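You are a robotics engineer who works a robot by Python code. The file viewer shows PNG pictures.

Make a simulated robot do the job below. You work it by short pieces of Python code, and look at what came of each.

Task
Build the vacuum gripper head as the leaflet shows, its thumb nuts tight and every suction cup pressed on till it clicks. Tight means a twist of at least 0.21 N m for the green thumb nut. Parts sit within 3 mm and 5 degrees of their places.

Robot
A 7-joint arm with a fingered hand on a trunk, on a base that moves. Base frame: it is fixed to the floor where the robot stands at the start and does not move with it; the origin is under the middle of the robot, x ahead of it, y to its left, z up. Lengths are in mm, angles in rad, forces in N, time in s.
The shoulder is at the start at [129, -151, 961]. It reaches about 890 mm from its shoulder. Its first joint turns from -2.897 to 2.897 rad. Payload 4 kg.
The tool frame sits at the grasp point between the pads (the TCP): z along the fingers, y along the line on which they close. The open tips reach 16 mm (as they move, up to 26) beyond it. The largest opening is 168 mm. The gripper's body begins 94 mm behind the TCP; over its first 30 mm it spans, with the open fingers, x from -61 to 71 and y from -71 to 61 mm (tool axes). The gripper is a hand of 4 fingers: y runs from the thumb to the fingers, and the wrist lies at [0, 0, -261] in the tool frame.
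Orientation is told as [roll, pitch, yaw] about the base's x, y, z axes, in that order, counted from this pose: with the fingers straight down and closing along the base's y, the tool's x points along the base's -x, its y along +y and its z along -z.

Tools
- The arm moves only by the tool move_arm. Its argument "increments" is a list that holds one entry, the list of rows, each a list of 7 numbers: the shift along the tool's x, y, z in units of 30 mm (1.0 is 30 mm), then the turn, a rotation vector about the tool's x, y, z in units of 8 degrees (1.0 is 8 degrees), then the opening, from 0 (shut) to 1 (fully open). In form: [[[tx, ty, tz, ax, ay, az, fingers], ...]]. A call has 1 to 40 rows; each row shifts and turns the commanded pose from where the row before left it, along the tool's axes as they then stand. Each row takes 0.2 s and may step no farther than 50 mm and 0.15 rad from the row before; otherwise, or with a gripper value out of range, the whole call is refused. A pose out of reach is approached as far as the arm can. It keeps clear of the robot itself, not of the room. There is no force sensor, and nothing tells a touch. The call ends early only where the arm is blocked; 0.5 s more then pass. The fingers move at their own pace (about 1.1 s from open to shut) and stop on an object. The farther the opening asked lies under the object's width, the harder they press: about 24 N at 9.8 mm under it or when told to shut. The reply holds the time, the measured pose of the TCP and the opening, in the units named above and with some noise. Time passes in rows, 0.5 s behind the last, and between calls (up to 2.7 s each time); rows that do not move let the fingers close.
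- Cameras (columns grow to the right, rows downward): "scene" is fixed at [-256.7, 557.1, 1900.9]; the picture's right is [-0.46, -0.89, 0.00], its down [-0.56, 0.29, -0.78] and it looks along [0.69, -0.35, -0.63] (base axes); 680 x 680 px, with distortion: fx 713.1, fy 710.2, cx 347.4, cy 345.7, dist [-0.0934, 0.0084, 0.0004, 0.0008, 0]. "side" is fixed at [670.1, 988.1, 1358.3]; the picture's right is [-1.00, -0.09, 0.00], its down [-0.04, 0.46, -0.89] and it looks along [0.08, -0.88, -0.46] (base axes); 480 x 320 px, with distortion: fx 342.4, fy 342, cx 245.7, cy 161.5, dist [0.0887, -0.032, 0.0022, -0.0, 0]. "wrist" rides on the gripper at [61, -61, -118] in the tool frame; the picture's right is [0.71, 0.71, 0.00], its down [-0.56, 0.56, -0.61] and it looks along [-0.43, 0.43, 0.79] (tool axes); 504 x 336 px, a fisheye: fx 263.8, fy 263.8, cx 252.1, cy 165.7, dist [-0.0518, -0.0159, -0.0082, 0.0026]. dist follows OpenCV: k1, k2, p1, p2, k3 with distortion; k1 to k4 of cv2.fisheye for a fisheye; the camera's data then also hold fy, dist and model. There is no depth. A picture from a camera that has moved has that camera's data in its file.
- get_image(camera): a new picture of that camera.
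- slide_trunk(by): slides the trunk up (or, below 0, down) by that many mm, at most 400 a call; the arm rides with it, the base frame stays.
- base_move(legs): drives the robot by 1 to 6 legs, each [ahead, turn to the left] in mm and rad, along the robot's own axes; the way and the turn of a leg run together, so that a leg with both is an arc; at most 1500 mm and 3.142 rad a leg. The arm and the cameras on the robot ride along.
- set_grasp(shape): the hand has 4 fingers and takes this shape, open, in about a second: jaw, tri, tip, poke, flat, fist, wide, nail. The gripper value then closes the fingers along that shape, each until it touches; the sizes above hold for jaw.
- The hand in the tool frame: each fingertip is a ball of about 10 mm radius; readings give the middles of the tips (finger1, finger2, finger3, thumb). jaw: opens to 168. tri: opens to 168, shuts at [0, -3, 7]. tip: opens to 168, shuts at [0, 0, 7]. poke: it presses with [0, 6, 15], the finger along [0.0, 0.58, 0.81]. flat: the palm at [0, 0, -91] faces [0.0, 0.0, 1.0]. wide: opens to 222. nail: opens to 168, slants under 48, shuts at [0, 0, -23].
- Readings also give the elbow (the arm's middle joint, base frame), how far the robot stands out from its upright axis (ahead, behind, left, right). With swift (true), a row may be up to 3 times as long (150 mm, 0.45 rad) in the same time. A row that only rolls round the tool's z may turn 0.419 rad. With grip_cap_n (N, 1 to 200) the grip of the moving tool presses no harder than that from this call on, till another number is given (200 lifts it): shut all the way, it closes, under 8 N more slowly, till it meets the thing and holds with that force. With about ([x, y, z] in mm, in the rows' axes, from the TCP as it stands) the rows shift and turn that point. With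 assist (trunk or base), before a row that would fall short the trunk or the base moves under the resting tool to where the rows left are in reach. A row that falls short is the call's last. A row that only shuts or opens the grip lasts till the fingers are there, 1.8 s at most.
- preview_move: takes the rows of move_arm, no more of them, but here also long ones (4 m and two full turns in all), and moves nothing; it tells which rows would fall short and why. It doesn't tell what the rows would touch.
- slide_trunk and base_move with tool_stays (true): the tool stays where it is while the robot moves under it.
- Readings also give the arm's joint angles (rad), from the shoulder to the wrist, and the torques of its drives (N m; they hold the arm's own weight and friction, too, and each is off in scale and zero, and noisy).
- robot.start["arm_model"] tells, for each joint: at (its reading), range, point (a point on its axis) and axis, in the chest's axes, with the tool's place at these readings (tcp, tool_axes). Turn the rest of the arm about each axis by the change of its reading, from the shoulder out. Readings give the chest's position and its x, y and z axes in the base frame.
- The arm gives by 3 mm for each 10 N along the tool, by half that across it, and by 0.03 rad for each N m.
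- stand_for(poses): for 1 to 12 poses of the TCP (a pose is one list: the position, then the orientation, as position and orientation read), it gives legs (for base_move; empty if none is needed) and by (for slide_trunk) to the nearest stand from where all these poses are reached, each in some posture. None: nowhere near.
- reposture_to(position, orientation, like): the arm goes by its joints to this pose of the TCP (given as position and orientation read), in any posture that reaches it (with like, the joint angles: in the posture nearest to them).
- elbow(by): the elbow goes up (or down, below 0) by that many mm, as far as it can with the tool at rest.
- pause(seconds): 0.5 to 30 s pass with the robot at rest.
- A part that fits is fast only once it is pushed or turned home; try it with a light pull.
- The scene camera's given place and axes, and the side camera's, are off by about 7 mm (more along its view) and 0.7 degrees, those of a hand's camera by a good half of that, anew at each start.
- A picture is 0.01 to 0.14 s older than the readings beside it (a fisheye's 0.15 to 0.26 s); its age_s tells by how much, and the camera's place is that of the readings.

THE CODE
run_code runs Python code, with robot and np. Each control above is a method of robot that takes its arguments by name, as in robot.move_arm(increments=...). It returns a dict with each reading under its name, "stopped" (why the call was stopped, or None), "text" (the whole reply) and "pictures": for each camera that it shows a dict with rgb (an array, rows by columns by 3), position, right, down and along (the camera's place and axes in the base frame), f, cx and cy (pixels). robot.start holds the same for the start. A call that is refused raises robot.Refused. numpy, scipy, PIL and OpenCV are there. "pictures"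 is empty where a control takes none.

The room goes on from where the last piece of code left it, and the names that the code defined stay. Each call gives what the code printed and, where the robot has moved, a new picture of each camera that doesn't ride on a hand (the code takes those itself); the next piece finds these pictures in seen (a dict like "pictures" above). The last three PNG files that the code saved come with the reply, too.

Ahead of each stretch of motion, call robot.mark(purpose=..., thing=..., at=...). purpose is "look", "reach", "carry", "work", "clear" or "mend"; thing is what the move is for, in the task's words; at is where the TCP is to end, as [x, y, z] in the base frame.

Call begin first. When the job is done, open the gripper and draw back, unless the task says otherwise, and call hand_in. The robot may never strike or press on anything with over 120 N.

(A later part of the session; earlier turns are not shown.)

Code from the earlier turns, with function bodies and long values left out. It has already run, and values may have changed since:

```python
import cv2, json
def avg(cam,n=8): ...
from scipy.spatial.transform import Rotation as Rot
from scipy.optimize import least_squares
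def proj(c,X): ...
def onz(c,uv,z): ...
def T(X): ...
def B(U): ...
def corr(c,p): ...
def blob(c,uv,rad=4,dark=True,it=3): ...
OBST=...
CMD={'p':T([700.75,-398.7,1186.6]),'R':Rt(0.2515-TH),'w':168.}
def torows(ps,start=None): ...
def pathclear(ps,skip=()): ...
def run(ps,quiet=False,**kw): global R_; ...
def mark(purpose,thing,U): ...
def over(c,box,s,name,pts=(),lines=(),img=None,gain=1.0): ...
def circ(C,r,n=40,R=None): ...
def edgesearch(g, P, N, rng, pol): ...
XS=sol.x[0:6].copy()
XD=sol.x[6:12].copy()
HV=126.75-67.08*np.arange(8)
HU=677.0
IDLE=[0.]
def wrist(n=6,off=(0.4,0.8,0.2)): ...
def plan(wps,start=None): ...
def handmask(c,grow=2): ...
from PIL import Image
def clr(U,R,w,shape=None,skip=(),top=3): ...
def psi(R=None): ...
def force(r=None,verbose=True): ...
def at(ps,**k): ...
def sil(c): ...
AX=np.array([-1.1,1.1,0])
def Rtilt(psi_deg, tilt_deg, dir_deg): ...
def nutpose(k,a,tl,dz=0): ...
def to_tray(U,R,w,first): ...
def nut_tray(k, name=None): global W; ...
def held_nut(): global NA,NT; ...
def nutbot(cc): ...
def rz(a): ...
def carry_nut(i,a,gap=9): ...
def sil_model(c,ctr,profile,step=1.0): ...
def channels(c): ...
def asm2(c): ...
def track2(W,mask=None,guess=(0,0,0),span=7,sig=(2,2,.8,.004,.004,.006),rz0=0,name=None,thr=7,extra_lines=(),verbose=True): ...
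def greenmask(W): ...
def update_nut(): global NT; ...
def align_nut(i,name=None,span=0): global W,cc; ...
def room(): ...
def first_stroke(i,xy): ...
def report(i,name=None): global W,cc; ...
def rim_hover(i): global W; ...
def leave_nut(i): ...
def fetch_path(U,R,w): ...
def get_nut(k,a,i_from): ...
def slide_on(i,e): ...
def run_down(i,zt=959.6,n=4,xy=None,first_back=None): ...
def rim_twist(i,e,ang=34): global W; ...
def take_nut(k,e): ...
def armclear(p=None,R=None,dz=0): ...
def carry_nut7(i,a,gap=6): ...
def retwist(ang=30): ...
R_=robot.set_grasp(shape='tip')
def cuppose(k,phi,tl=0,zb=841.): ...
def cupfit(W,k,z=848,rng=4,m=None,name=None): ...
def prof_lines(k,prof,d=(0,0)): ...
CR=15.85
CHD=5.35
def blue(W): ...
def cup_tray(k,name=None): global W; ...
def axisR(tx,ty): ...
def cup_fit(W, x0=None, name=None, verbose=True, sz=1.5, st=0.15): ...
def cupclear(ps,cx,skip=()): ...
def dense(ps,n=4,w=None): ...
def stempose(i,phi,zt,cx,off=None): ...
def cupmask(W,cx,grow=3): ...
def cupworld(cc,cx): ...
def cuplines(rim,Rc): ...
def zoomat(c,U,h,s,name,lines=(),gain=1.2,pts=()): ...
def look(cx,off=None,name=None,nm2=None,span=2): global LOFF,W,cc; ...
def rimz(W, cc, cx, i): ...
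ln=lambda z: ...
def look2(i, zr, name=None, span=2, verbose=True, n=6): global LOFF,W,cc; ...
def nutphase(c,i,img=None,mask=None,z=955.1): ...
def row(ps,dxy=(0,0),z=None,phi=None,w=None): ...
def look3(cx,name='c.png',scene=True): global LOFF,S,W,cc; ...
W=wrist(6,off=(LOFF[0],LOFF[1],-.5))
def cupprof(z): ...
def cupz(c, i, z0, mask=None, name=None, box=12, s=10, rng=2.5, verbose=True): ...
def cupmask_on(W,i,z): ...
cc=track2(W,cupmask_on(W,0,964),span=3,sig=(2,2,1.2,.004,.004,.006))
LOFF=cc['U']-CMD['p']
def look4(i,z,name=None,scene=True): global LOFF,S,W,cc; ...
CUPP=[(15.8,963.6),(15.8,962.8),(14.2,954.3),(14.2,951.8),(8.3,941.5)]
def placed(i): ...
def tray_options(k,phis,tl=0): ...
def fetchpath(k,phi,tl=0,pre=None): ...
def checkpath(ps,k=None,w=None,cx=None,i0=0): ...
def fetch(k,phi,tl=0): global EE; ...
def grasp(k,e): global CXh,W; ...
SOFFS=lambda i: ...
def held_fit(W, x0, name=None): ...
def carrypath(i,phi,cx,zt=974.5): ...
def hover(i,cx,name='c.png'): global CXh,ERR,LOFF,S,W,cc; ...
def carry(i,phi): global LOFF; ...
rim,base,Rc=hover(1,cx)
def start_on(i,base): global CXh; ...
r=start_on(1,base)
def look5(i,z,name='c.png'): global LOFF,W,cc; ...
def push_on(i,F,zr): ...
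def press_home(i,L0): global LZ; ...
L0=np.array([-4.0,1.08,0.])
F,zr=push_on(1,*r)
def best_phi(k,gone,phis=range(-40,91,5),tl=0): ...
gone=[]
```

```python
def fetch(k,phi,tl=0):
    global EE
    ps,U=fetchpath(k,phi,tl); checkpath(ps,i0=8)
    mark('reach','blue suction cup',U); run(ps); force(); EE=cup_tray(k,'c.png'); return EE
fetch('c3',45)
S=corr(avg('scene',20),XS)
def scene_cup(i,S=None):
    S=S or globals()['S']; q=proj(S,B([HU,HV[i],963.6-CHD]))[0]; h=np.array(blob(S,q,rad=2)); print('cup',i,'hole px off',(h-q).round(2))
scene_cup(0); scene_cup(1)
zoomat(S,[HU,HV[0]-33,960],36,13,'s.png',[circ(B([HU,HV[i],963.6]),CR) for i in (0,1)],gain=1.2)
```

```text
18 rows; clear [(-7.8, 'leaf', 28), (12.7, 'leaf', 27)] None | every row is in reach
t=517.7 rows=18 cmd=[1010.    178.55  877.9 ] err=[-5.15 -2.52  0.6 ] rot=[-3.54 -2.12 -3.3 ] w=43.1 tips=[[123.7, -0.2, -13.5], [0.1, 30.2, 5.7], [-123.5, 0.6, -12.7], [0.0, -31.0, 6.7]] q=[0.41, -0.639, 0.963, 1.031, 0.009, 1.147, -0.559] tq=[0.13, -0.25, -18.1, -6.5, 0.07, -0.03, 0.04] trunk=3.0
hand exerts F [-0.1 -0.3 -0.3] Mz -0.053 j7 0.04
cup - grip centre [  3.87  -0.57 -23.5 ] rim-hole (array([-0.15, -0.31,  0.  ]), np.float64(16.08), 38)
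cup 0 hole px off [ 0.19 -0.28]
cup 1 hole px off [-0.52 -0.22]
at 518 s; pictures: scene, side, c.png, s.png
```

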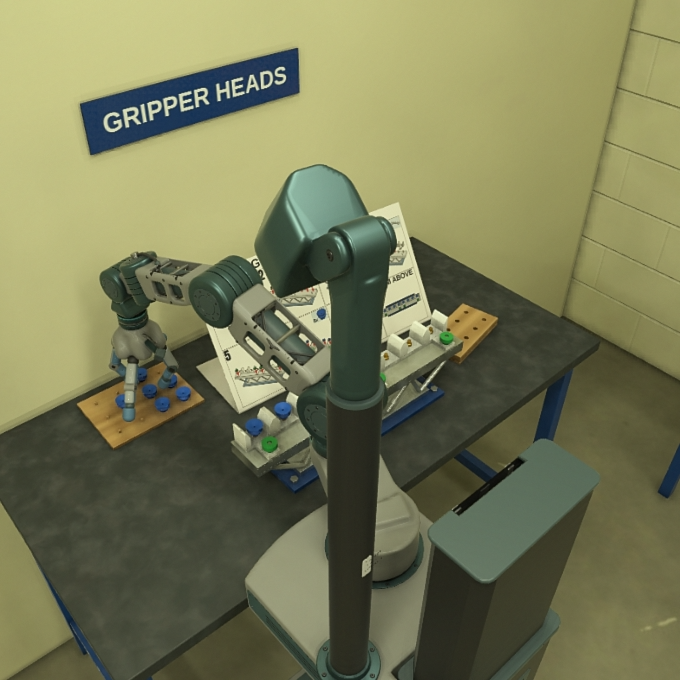

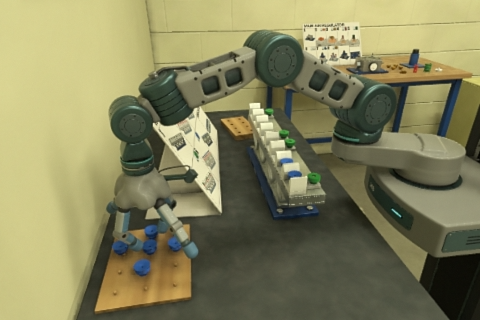

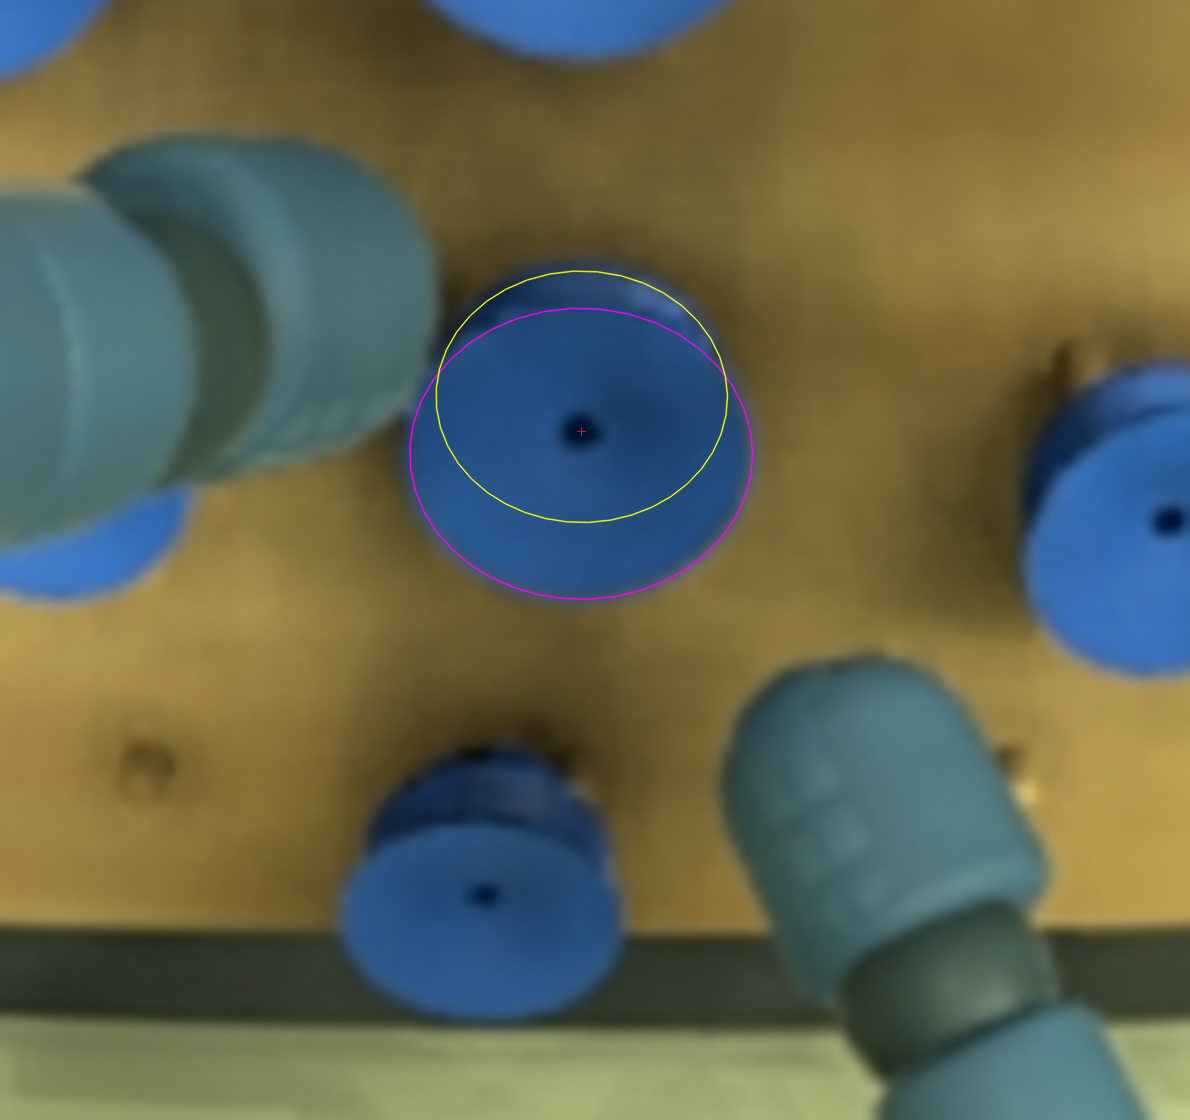

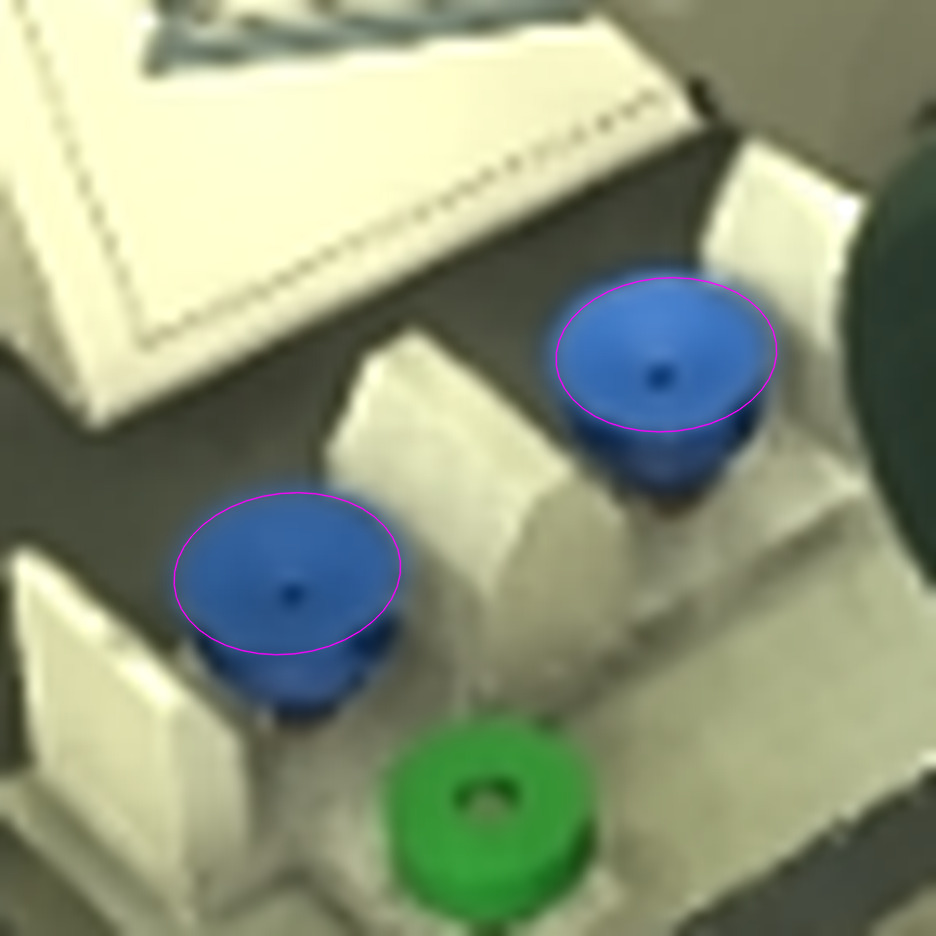

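```python
S=corr(avg('scene',10),XS); D=corr(avg('side',10),XD)
print(robot.start['pictures'].keys())
st=robot.start['pictures']
S00=dict(S); S00['f64']=st['scene']['rgb'].astype(float); D00=dict(D); D00['f64']=st['side']['rgb'].astype(float)
box=(170,185,450,440)
over(S00,box,4,'a.png'); over(S,box,4,'b.png')
over(D00,(120,55,260,240),5,'a2.png'); over(D,(120,55,260,240),5,'b2.png')
im=Image.new('RGB',(1400,925)); im.paste(Image.open('a2.png'),(0,0)); im.paste(Image.open('b2.png'),(700,0)); im.save('d.png')
import os
for f in ('a2.png','b2.png'): os.remove(f)
```

```text
dict_keys(['scene', 'wrist', 'side'])
at 518 s; pictures: a.png, b.png, d.png
```

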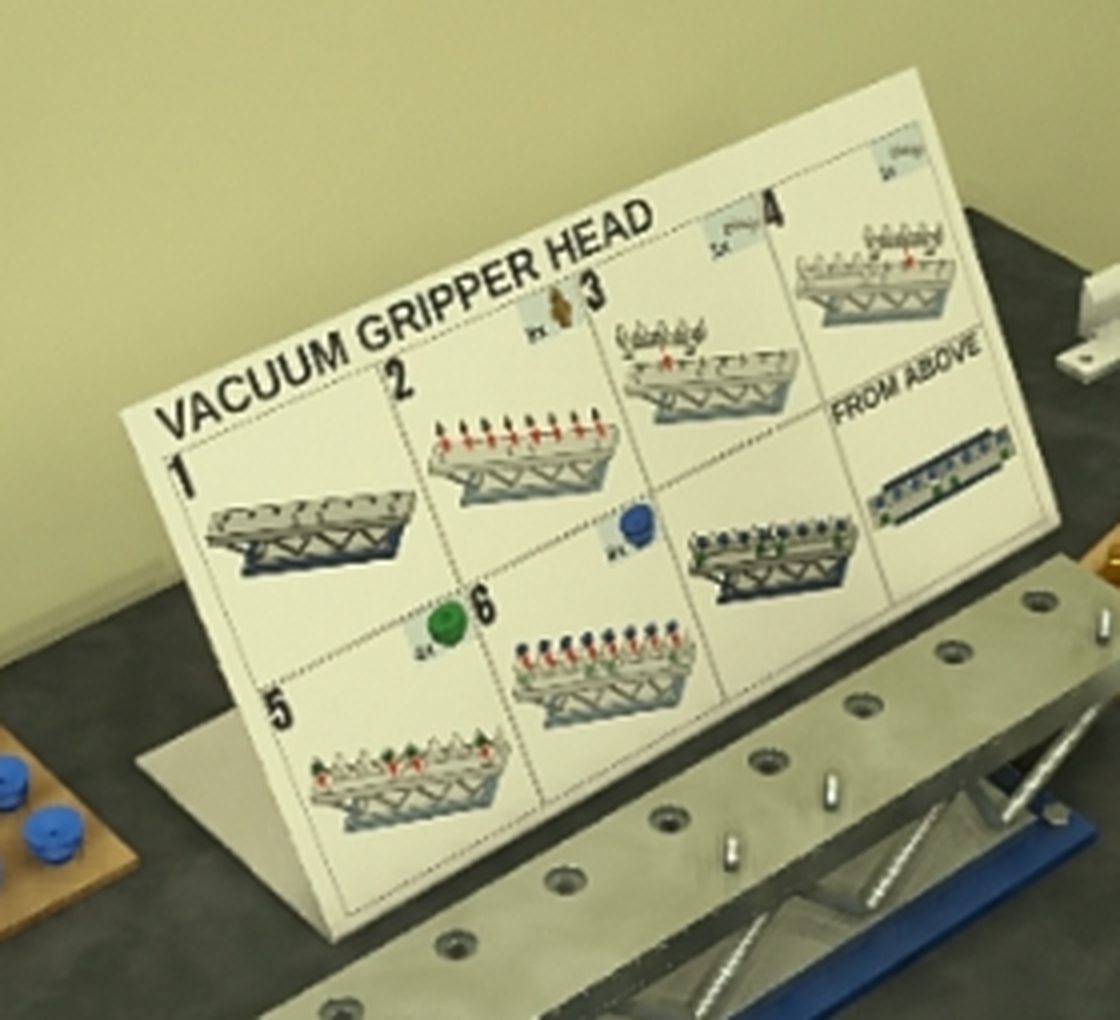

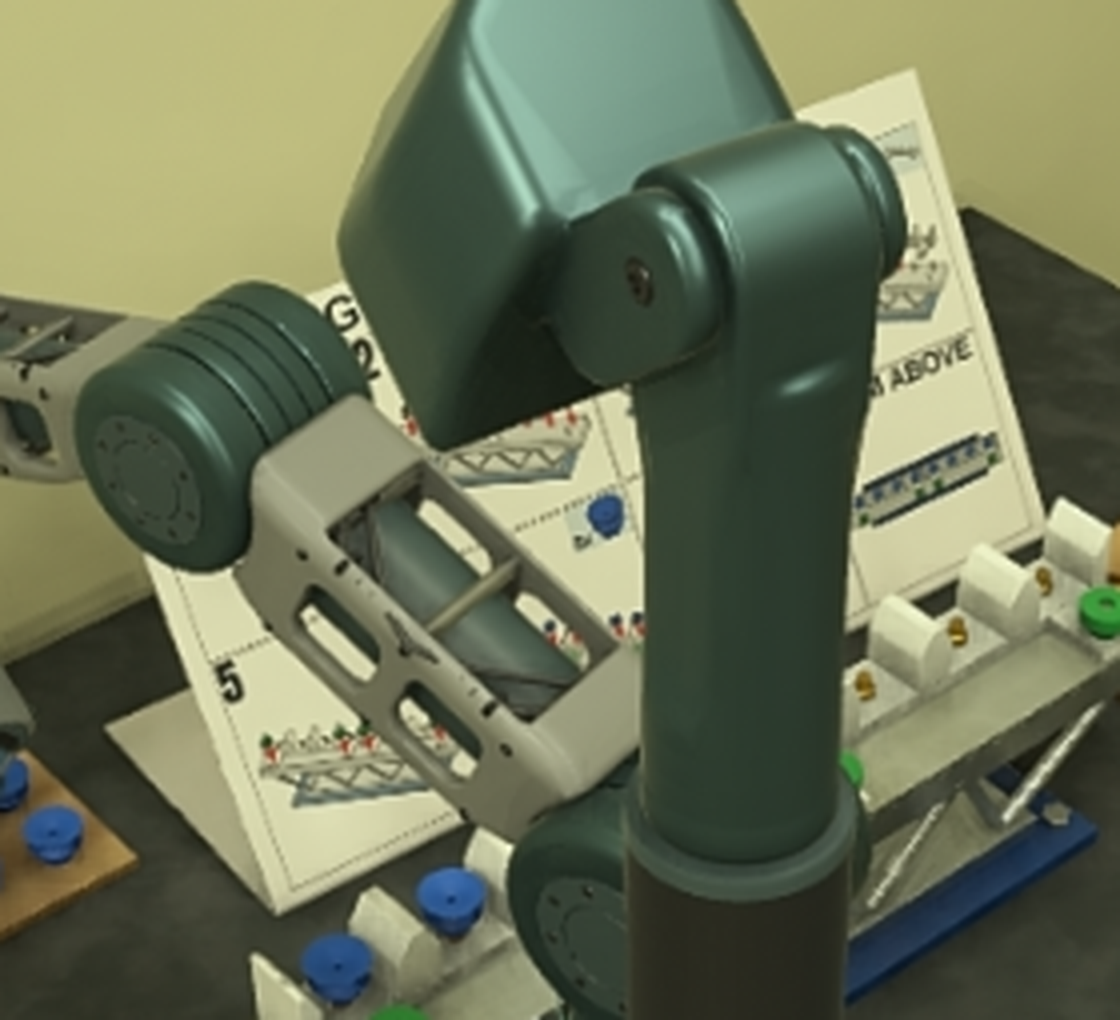

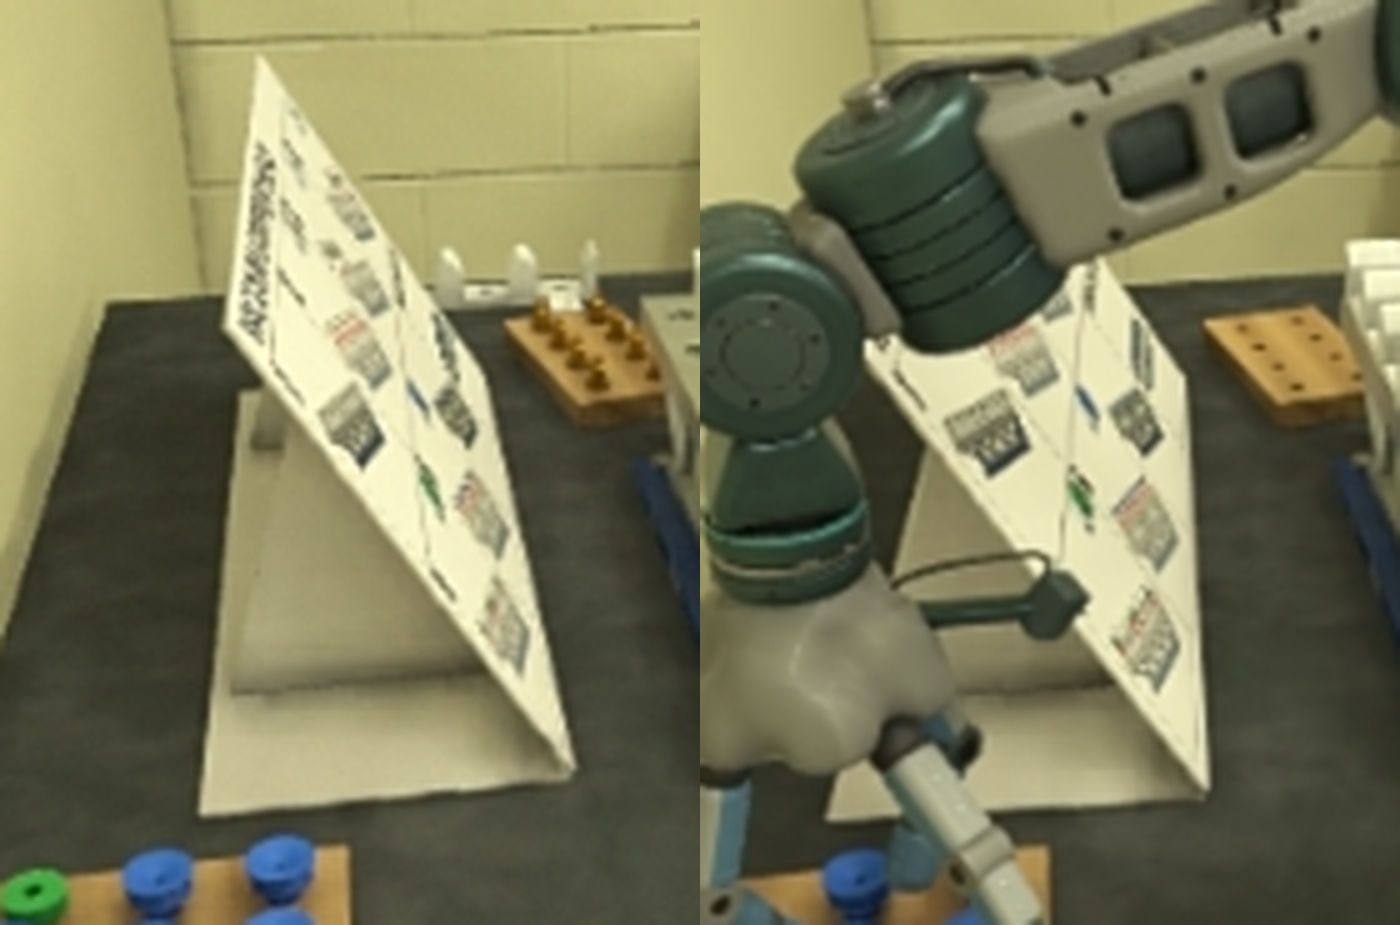

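```python
px=lambda x,y:np.array([170+(x+.5)/4-.5,185+(y+.5)/4-.5])
f=lambda q,z:T(np.ravel(onz(S,px(*q),z)))
A0=np.array([f((333,941),820),f((135,761),821),f((916,66),1083),f((637,524),0)*0+f((1060,524),820)])
A1=np.array([f((279,913),820),f((104,728),821),f((913,68),1083)])
print(A0,A1,A1-A0[:3],sep='\n')
a=A0[:3,:2]; b=A1[:,:2]; ca,cb=a.mean(0),b.mean(0); H=(a-ca).T@(b-cb); th=np.arctan2(H[0,1]-H[1,0],H[0,0]+H[1,1]); R2=np.array([[np.cos(th),-np.sin(th)],[np.sin(th),np.cos(th)]]); t2=cb-R2@ca
print('turn deg',np.degrees(th),'res',(a@R2.T+t2-b).round(1))
for nm,P in dict(centre=(890,-235),frontmid=(805,-235),fl=(805,47),bl=(1000,47),tl=(958,47),fr=(805,-517),br=(1000,-517)).items():
    d=R2@P+t2-P; print(nm,d.round(1),np.linalg.norm(d).round(1))
```

```text
[[ 809.9    45.76  820.  ]
 [ 999.36   47.33  821.  ]
 [ 958.48 -515.57 1083.  ]
 [ 809.85 -516.03  820.  ]]
[[ 845.92   55.29  820.  ]
 [1035.37   45.27  821.  ]
 [ 957.83 -512.38 1083.  ]]
[[36.02  9.53  0.  ]
 [36.   -2.05  0.  ]
 [-0.64  3.19  0.  ]]
turn deg -3.7049199140395195 res [[ 0.1  0.9]
 [-0.2  0.3]
 [ 0.1 -1.2]]
centre [17.8  5.9] 18.7
frontmid [18.  11.4] 21.2
fl [36.2 10.8] 37.7
bl [35.8 -1.8] 35.8
tl [35.9  0.9] 35.9
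fr [-0.3 11.9] 11.9
br [-0.7 -0.7] 0.9
at 518 s; pictures: none, as the robot has not moved
```

```python
def dleaf2(P):
    Q=np.array(P,float).copy(); Q[:,:2]=(P[:,:2]-t2)@R2
    a=np.array([807,822.]); b=np.array([958,1083.]); q=Q[:,[0,2]]; t=np.clip(((q-a)@(b-a))/((b-a)@(b-a)),0,1); d=np.linalg.norm(q-(a+t[:,None]*(b-a)),axis=1)-3
    dv=np.maximum(np.maximum(-517-Q[:,1],Q[:,1]-48),0); face=np.hypot(np.maximum(d,0),dv)
    foot=np.sqrt(np.maximum(np.maximum(807-Q[:,0],Q[:,0]-1001),0)**2+dv**2+np.maximum(Q[:,2]-824,0)**2)
    return np.minimum(face,foot)
OBST['leaf']=dleaf2
def checkpath(ps,k=None,w=None,cx=None,i0=0,need=2.,leaf=20.,skip=(),verbose=True,preview=True):
    dd=dense(ps,w=w); out=[]; lf=[]; others=tuple(n for n in OBST if n!='leaf')
    for idle in (0,.5,1): IDLE[0]=idle; out.append(pathclear(dd[i0:],skip=skip)); lf.append(pathclear(dd,skip=others)[0])
    cu=(99,) if cx is None else cupclear(dd[i0:],cx); pv=robot.preview_move(increments=[torows(ps[:40])])['text'].split('\n')[0] if preview else 'every row is in reach'
    good=min(o[0] for o in out)>=need and min(lf)>=leaf and cu[0]>=2 and pv.startswith('every row')
    if verbose: print(len(ps),'rows; clear',out,'leaflet',min(lf),'cup',cu,'|',pv,'|','OK' if good else 'NOT OK')
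    return good
def down_to(k,e):
    n=CMD['R'][:,2]; tg=CMD['p']+e-[0,0,6.5]; ps=plan([dict(p=tg-n*20,v=12,b=5),dict(p=tg,v=11)]); at(ps); at(ps)
    IDLE[0]=0; print(pathclear(dense(ps),skip=(k,'tray'))); assert pathclear(dense(ps),skip=(k,'tray'))[0]>3
    mark('reach','blue suction cup',tg); run(ps); return cup_tray(k,'c.png')
e2=down_to('c3',EE)
```

```text
(7.7, 'c4', 19)
t=518.8 rows=5 cmd=[1013.87  177.98  847.9 ] err=[-3.92 -0.58  0.8 ] rot=[-2.83 -2.82 -3.3 ] w=43.1 tips=[[123.7, -0.2, -13.5], [0.1, 30.2, 5.7], [-123.5, 0.6, -12.7], [0.0, -31.0, 6.7]] q=[0.394, -0.614, 1.03, 1.014, 0.009, 1.096, -0.564] tq=[0.21, -0.35, -18.49, -6.33, 0.03, -0.05, -0.02] trunk=3.0
cup - grip centre [-1.05 -0.51  6.5 ] rim-hole (array([-0.14, -0.09,  0.  ]), np.float64(16.08), 30)
at 519 s; pictures: scene, side, c.png
```

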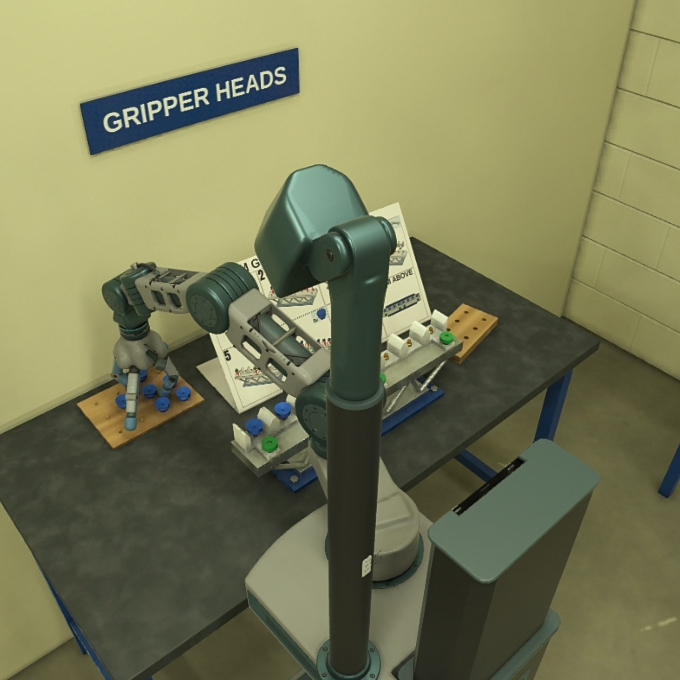

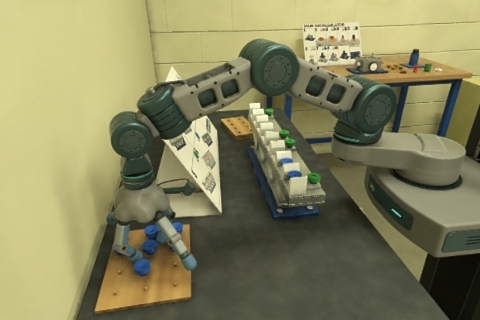

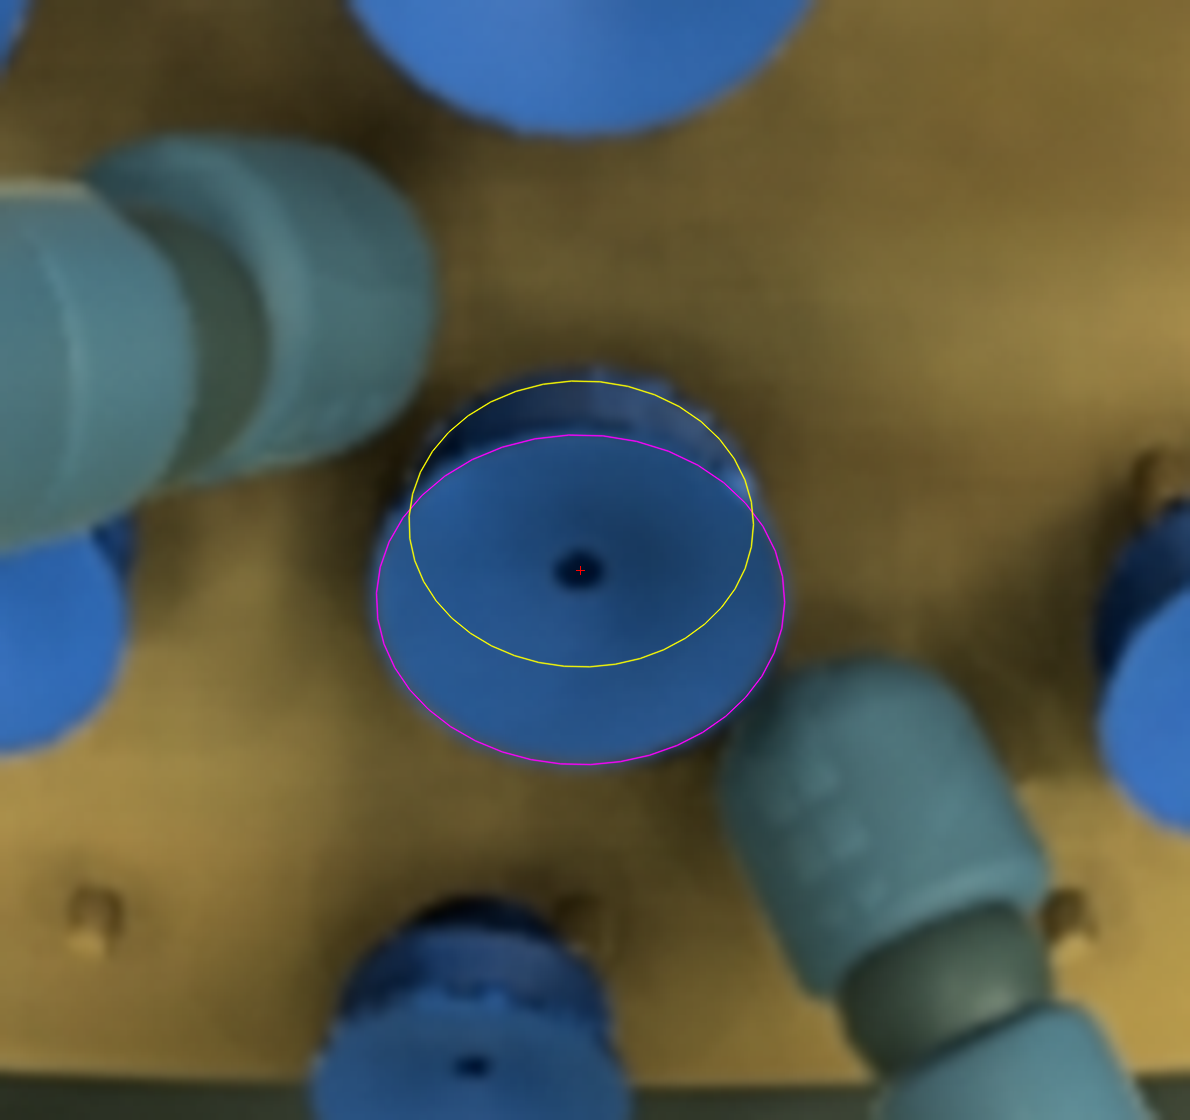

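```python
def pinch(k,e):
    global CXh,W
    ps=[]; row(ps,e[:2]*.6,w=0); at(ps); at(ps); run(ps,grip_cap_n=20); force(); OBST.pop(k,None)
    W=wrist(6); CXh=held_fit(W,[-.9,2,-3.5,0,0],'c.png')
pinch('c3',e2)
def carrypath(i,phi,cx,zt=974.5,vp=225,f1=.35,lift=45):
    U,R=stempose(i,phi,zt,cx); p0=CMD['p'].copy(); n=CMD['R'][:,2]; a0=psi(); a1=phi-90; Rm=lambda f:CMD['R']@Rot.from_rotvec(Rot.from_matrix(CMD['R'].T@R).as_rotvec()*f).as_matrix()
    wp=[dict(p=p0-n*lift,v=14,b=18),dict(p=[min(p0[0]-60,920),max(vp,p0[1]-30),965],R=Rm(f1*.5),b=55),dict(p=[790,vp-10,1030],R=Rm(f1+.2),b=60)]
    if i>=2: wp+=[dict(p=[700,min(95,HV[i]+110),1052],R=Rm(.85),b=60),dict(p=[U[0]+2,U[1]+8,1045],R=R,b=35)]
    else: wp+=[dict(p=[U[0]+6,U[1]+4,1042],R=R,b=35)]
    wp+=[dict(p=[U[0],U[1],1000],v=22,b=8),dict(p=U,v=13)]
    ps=plan(wp); at(ps); at(ps); return ps,U
for ph in (19,21,23):
    U_,R_t=stempose(2,ph,961,CXh); print(ph,clr(U_+SOFFS(2),R_t,23,top=3))
for vp in (200,215,230):
    ps,U=carrypath(2,22,CXh,vp=vp); checkpath(ps,w=23,cx=CXh,i0=8,preview=False)
```

```text
t=520.8 rows=3 cmd=[1013.24  177.67  847.9 ] err=[-3.08 -1.88 -0.3 ] rot=[-2.83 -2.82 -3.3 ] w=28.5 tips=[[105.3, 0.2, 1.2], [0.1, 23.6, 5.3], [-104.7, -0.4, 1.5], [0.1, -20.1, 5.2]] q=[0.398, -0.618, 1.028, 1.018, 0.009, 1.094, -0.564] tq=[-0.47, 0.04, -18.42, -6.72, -0.05, -0.03, 0.0] trunk=3.0
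hand exerts F [-0.1  0.1  0.1] Mz -0.012 j7 0.0
cup rim [-0.02  2.55 -3.7 ] tilt deg [2.8 0.1] sd [0.34 0.42 0.73] [0.9 1.2] n 72 med 0.25 hole res [-0.11 -0.02]
  held [-0.35  2.9  -3.05] moved along ray 0.65 y by tips 3.1
19 [('barL', 1.8), ('p2', 2.9), ('barR', 6.8)]
21 [('barL', 0.9), ('p2', 2.9), ('nut0', 8.1)]
23 [('barL', 0.1), ('p2', 2.9), ('nut0', 8.8)]
21 rows; clear [(5.1, 'barL', 75), (5.1, 'barL', 75), (4.1, 'barL', 75)] leaflet 34.0 cup (4.6, 'p2', 75) | every row is in reach | OK
21 rows; clear [(5.1, 'barL', 75), (5.1, 'barL', 75), (4.1, 'barL', 75)] leaflet 48.8 cup (4.6, 'p2', 75) | every row is in reach | OK
22 rows; clear [(5.1, 'barL', 79), (5.1, 'barL', 79), (4.1, 'barL', 79)] leaflet 63.9 cup (4.6, 'p2', 79) | every row is in reach | OK
at 521 s; pictures: scene, side, c.png
```

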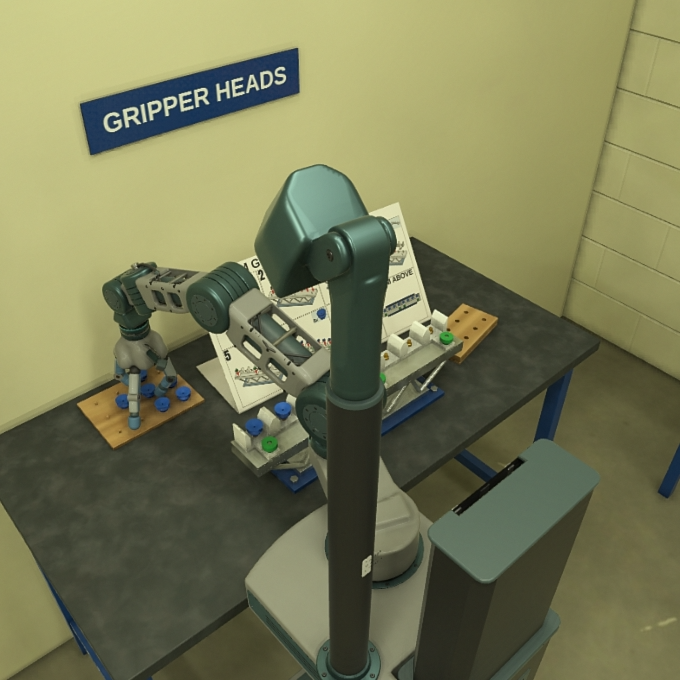

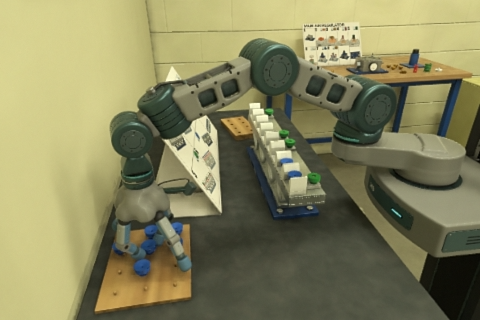

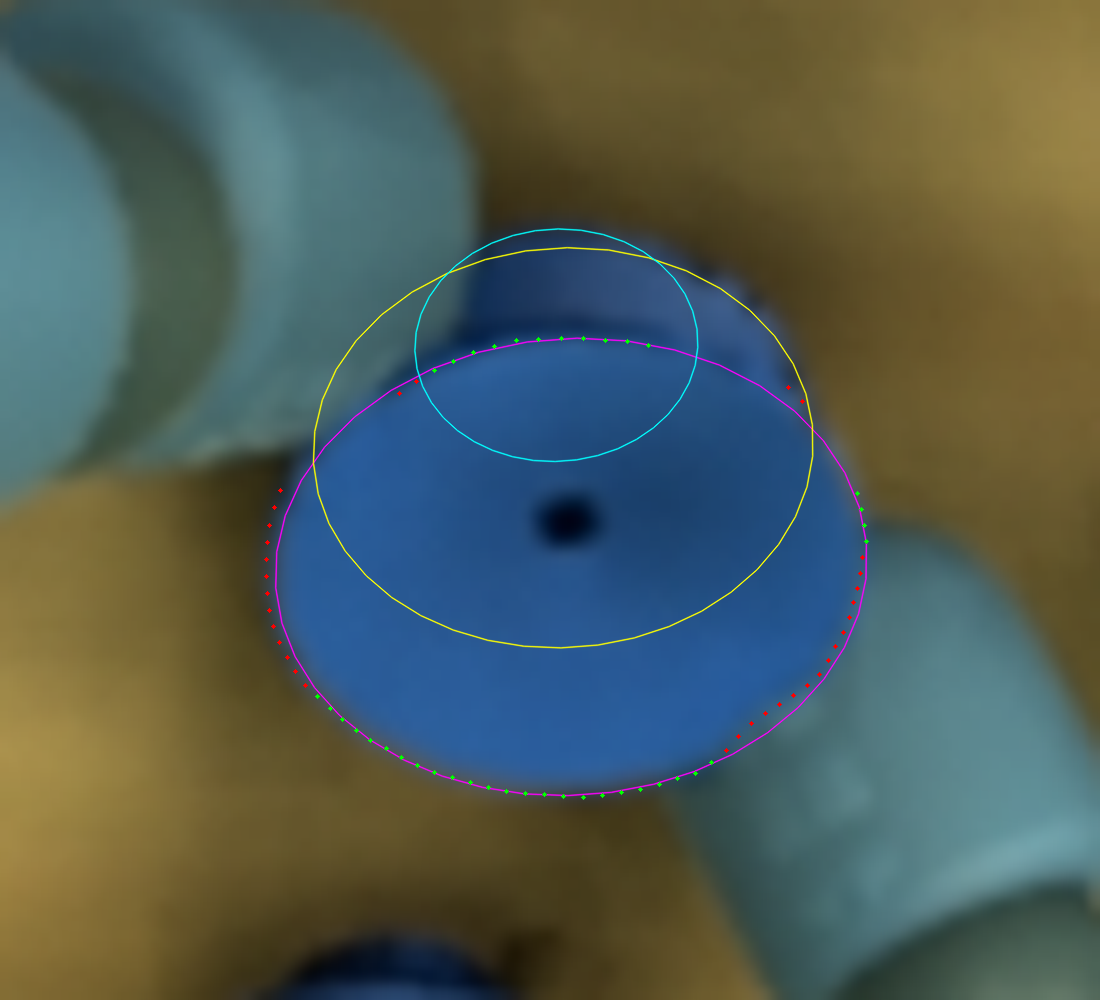

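```python
def carry(i,phi,**k):
    global LOFF,rim,base,Rc
    ps,U=carrypath(i,phi,CXh,**k); assert checkpath(ps,w=23,cx=CXh,i0=8); LOFF=SOFFS(i)
    mark('carry','blue suction cup',U); run(ps); force(); rim,base,Rc=hover(i,CXh)
carry(2,21,vp=215)
```

```text
21 rows; clear [(5.4, 'barL', 67), (5.4, 'barL', 67), (2.4, 'barL', 75)] leaflet 48.5 cup (4.6, 'p2', 75) | every row is in reach | OK
t=525.1 rows=21 cmd=[678.34  -7.6  974.5 ] err=[-4.68  0.8   0.8 ] rot=[-5.17  2.3  -0.43] w=28.5 tips=[[97.0, 0.5, 4.9], [1.1, 22.6, 5.8], [-97.1, 0.2, 4.4], [0.1, -20.1, 5.2]] q=[1.119, -1.183, -0.18, 2.346, 0.009, 0.977, -0.304] tq=[0.17, 0.23, -5.17, -6.16, 0.05, -0.04, -0.05] trunk=3.0
hand exerts F [ 0.  -0.8 -1.3] Mz 0.04 j7 -0.05
cup rim [-0.76  2.72 -3.01] tilt deg [ 2.2 -0.3] sd [0.28 0.32 0.56] [0.8 0.9] n 74 med 0.21 hole res [-0.04 -0.15]
  held [-0.7   2.65 -3.13] moved along ray -0.12 y by tips 2.6
track2 n {0: 149, 2: 15, 4: 12, 5: 72, 6: 48} med 0.09 vis-cmd [-5.79 -0.05  0.73] rot [-5.65  1.97 -1.93] sd [0.15 0.21 0.19] bias [ 0.13 -0.    0.11  0.    0.02 -0.24]
  rim [675.28  -7.33 978.35] base [674.5   -7.88 956.37] to go [2.27 0.31]
at 525 s; pictures: scene, side, c.png, t.png
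```

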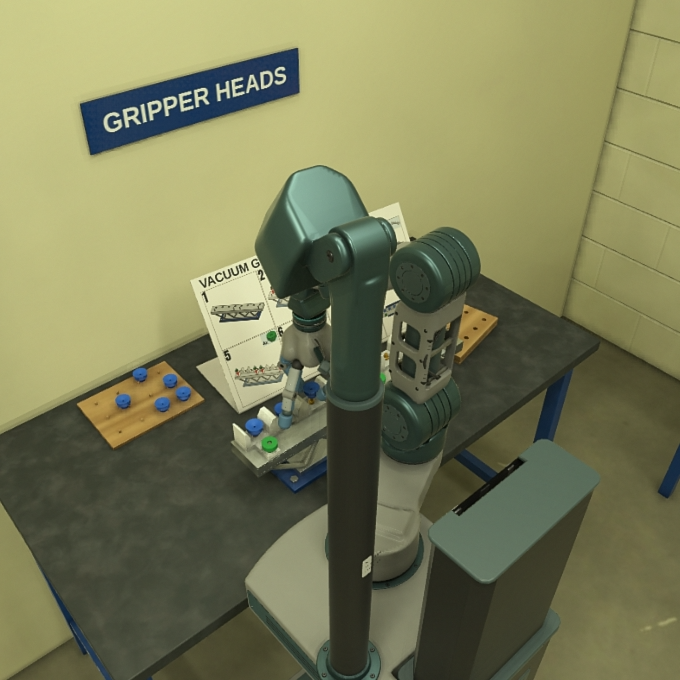

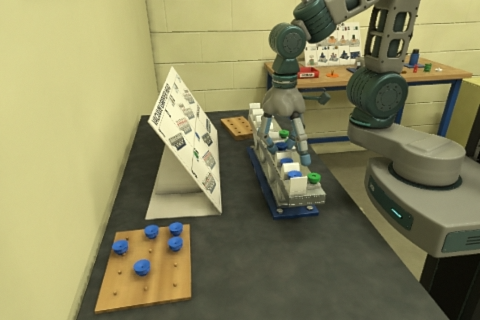

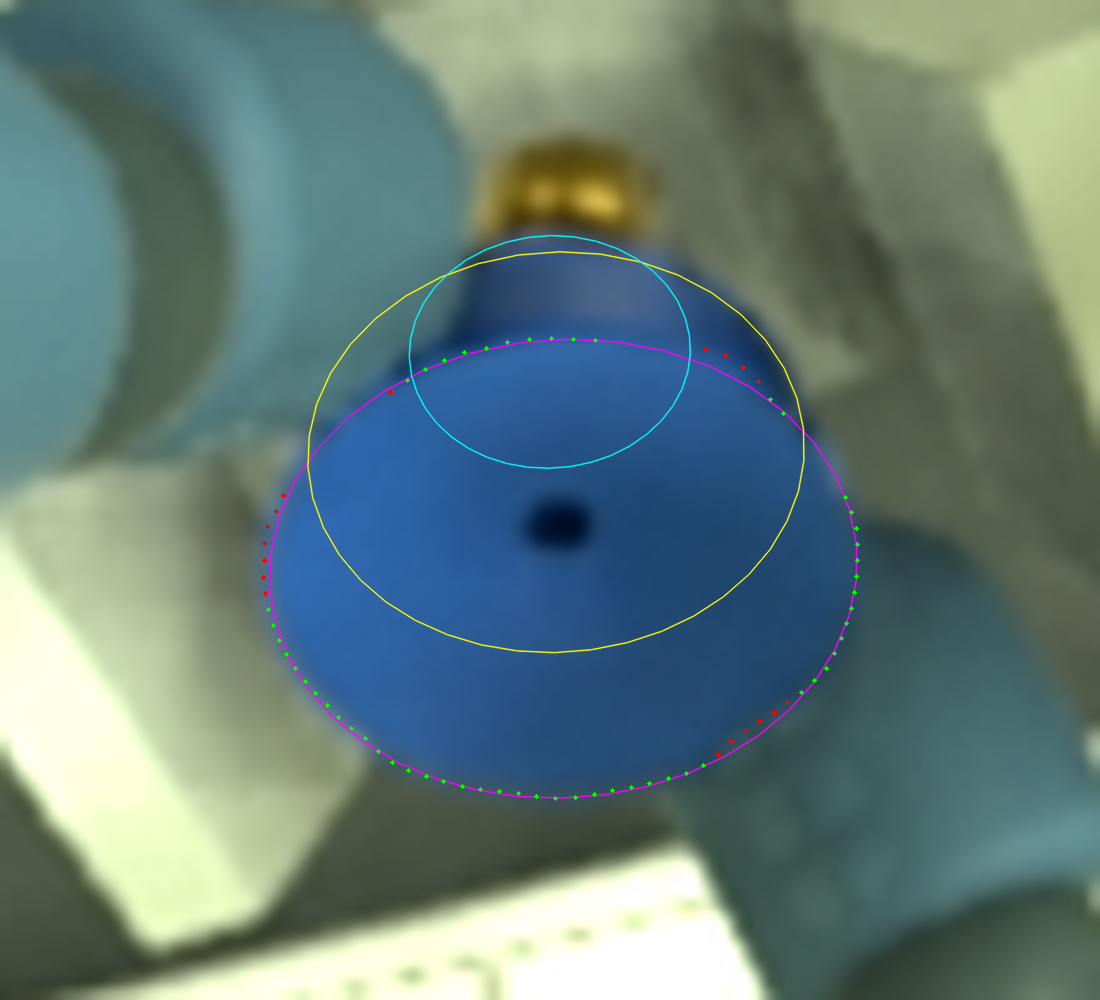

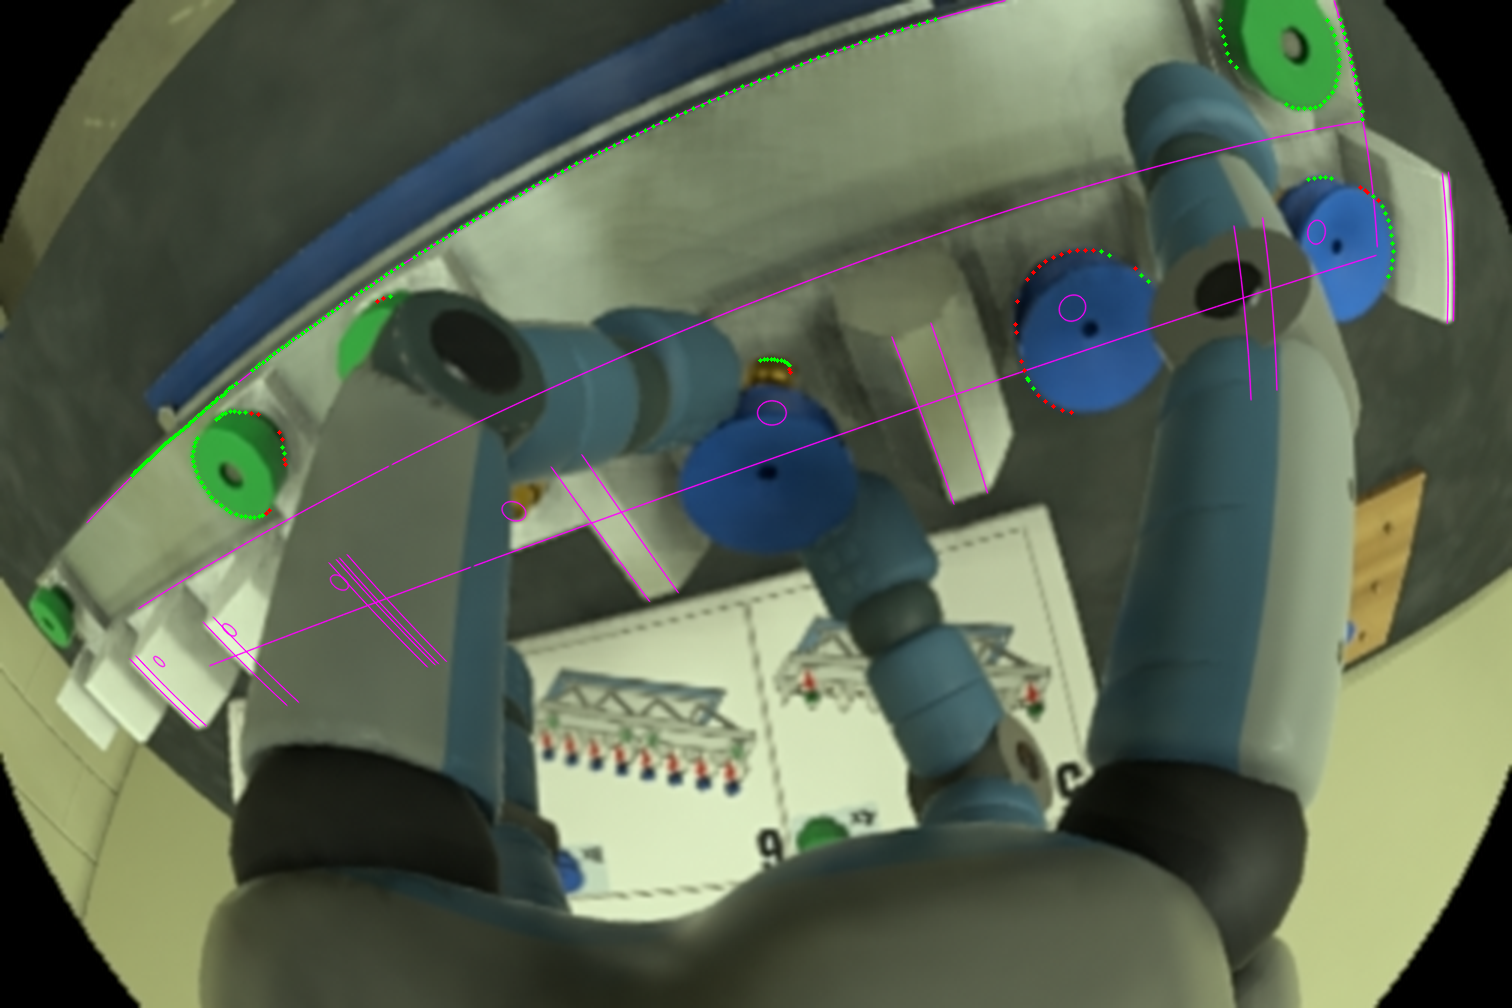

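```python
_CUPP=CUPP; CUPP=None
cc=track2(W,cupmask(W,CXh),span=4,sig=(2,2,1.,.004,.004,.006)); CUPP=_CUPP
print(cupworld(cc,CXh)[:2])
S=corr(avg('scene',20),XS)
def placed_fit(cs,i,name=None,masks=None,verbose=True):
    # pose of a placed cup from hole and outline in one or more views: rim centre and lean
    t=np.linspace(0,2*np.pi,72,endpoint=False); Dd=np.c_[np.cos(t),np.sin(t),0*t]; C0=np.array([HU,HV[i],963.6]); x=np.zeros(6)
    Rx=lambda x:Rot.from_rotvec([x[3],x[4],0]).as_matrix(); Wd=lambda x,P:B(C0+x[:3]+P@Rx(x).T)
    M=np.vstack([Dd*r+[0,0,z] for r,z in [(15.85,0),(15.85,-.8),(14.2,-9),(14.2,-11.8),(8.2,-22)]]); hs=[]
    for c in cs:
        q=proj(c,Wd(x,np.array([[0,0,-CHD]])))[0]; sc=np.linalg.norm(proj(c,Wd(x,np.array([[0,0,-CHD]])+T(c['right'])))[0]-q)
        h=np.array(blob(c,q,rad=max(2,int(3.5*sc)))); hs.append(np.array(blob(c,h,rad=max(2,int(2.4*sc)))))
    for rg in (3,2,1.5):
        obs=[]
        for j,c in enumerate(cs):
            if c['f64'].shape[0]!=336: continue
            P=proj(c,Wd(x,M)); h=cv2.convexHull(P.astype(np.float32),returnPoints=False).ravel(); P=P[h]; Tn=np.roll(P,-1,0)-np.roll(P,1,0); Tn/=np.linalg.norm(Tn,axis=1)[:,None]; N=np.c_[Tn[:,1],-Tn[:,0]]; N*=np.sign(((P-P.mean(0))*N).sum(1))[:,None]
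            f=c['f64']; bl=400*(f[...,2]-f[...,1])/(f.sum(2)+60); off,s_=edgesearch(bl,P,N,rg,-1); ok=s_>6
            ok&=(P[:,0]>3)&(P[:,0]<500)&(P[:,1]>3)&(P[:,1]<332)
            if masks: ok[ok]&=~masks[j][np.round(P[ok,1]).astype(int),np.round(P[ok,0]).astype(int)]
            obs.append((c,M[h][ok],(P+N*off[:,None])[ok],N[ok]))
        def fun(x):
            r=[(proj(c,Wd(x,np.array([[0,0,-CHD]])))[0]-h)/.2 for c,h in zip(cs,hs)]
            for c,m,Q,N in obs: e=(((proj(c,Wd(x,m))-Q)*N).sum(1)+x[5])/.35; r.append(np.sign(e)*np.sqrt(np.log1p(e*e))*.5)
            bs=x[:3]+Rx(x)@[0,0,-22]; return np.r_[np.concatenate(r),bs/[1.,1.,.7],x[3:5]/.15,x[5]/.3]
        s=least_squares(fun,x,x_scale=[1,1,1,.02,.02,.3]); x=s.x
    sd=np.sqrt(np.diag(np.linalg.inv(s.jac.T@s.jac))); ax=Rx(x)[:,2]
    if verbose: print('cup',i,'rim off',x[:3].round(2),'foot off',(x[:3]+Rx(x)@[0,0,-22]+[0,0,22]).round(2),'lean deg (u,v)',np.degrees(ax[:2]).round(1),'sd',np.degrees(sd[3:5]).round(1),'n',[len(o[1]) for o in obs],'hole res',[(proj(c,Wd(x,np.array([[0,0,-CHD]])))[0]-h).round(2) for c,h in zip(cs,hs)])
    if name:
        c=cs[0]; q=hs[0].astype(int); over(c,(q[0]-45,q[1]-45,q[0]+45,q[1]+45),10,name,lines=[Wd(x,np.vstack([Dd,Dd[:1]])*15.85),(Wd(x,np.vstack([Dd,Dd[:1]])*14.2+[0,0,-11.8]),(255,255,0)),(circ(B(C0),CR),(0,255,0))],pts=[Wd(x,np.array([[0,0,-CHD]]))],gain=1.4)
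    return x
hm=handmask(W,1)
placed_fit([cc],1,'c.png',[hm]); placed_fit([cc],0,'c2.png',[hm]); placed_fit([cc,S],0,None,[hm,None]);
scene_cup(0)
```

```text
track2 n {0: 150, 2: 15, 4: 12, 5: 72} med 0.08 vis-cmd [-5.83 -0.1   0.82] rot [-5.15  1.   -1.8 ] sd [0.16 0.3  0.21] bias [ 0.12 -0.    0.14  0.   -0.02 -0.23]
(array([675.24,  -7.39, 978.45]), array([674.48,  -7.92, 956.47]))
cup 1 rim off [-13.53  -5.03  17.26] foot off [-1.32 -0.49 21.54] lean deg (u,v) [-31.8 -11.8] sd [3.3 3. ] n [0] hole res [array([0.02, 0.03])]
cup 0 rim off [-11.71 -14.43  12.82] foot off [-1.26 -0.64 21.22] lean deg (u,v) [-27.2 -35.9] sd [3.  3.3] n [8] hole res [array([-0.02,  0.07])]
cup 0 rim off [-5.42 -5.8  -2.8 ] foot off [ 9.16 10.65 20.12] lean deg (u,v) [-38.  -42.8] sd [3.  2.7] n [18] hole res [array([ 0.07, -0.2 ]), array([ 0.91, -0.64])]
cup 0 hole px off [ 0.38 -0.32]
at 525 s; pictures: c.png, c2.png
```

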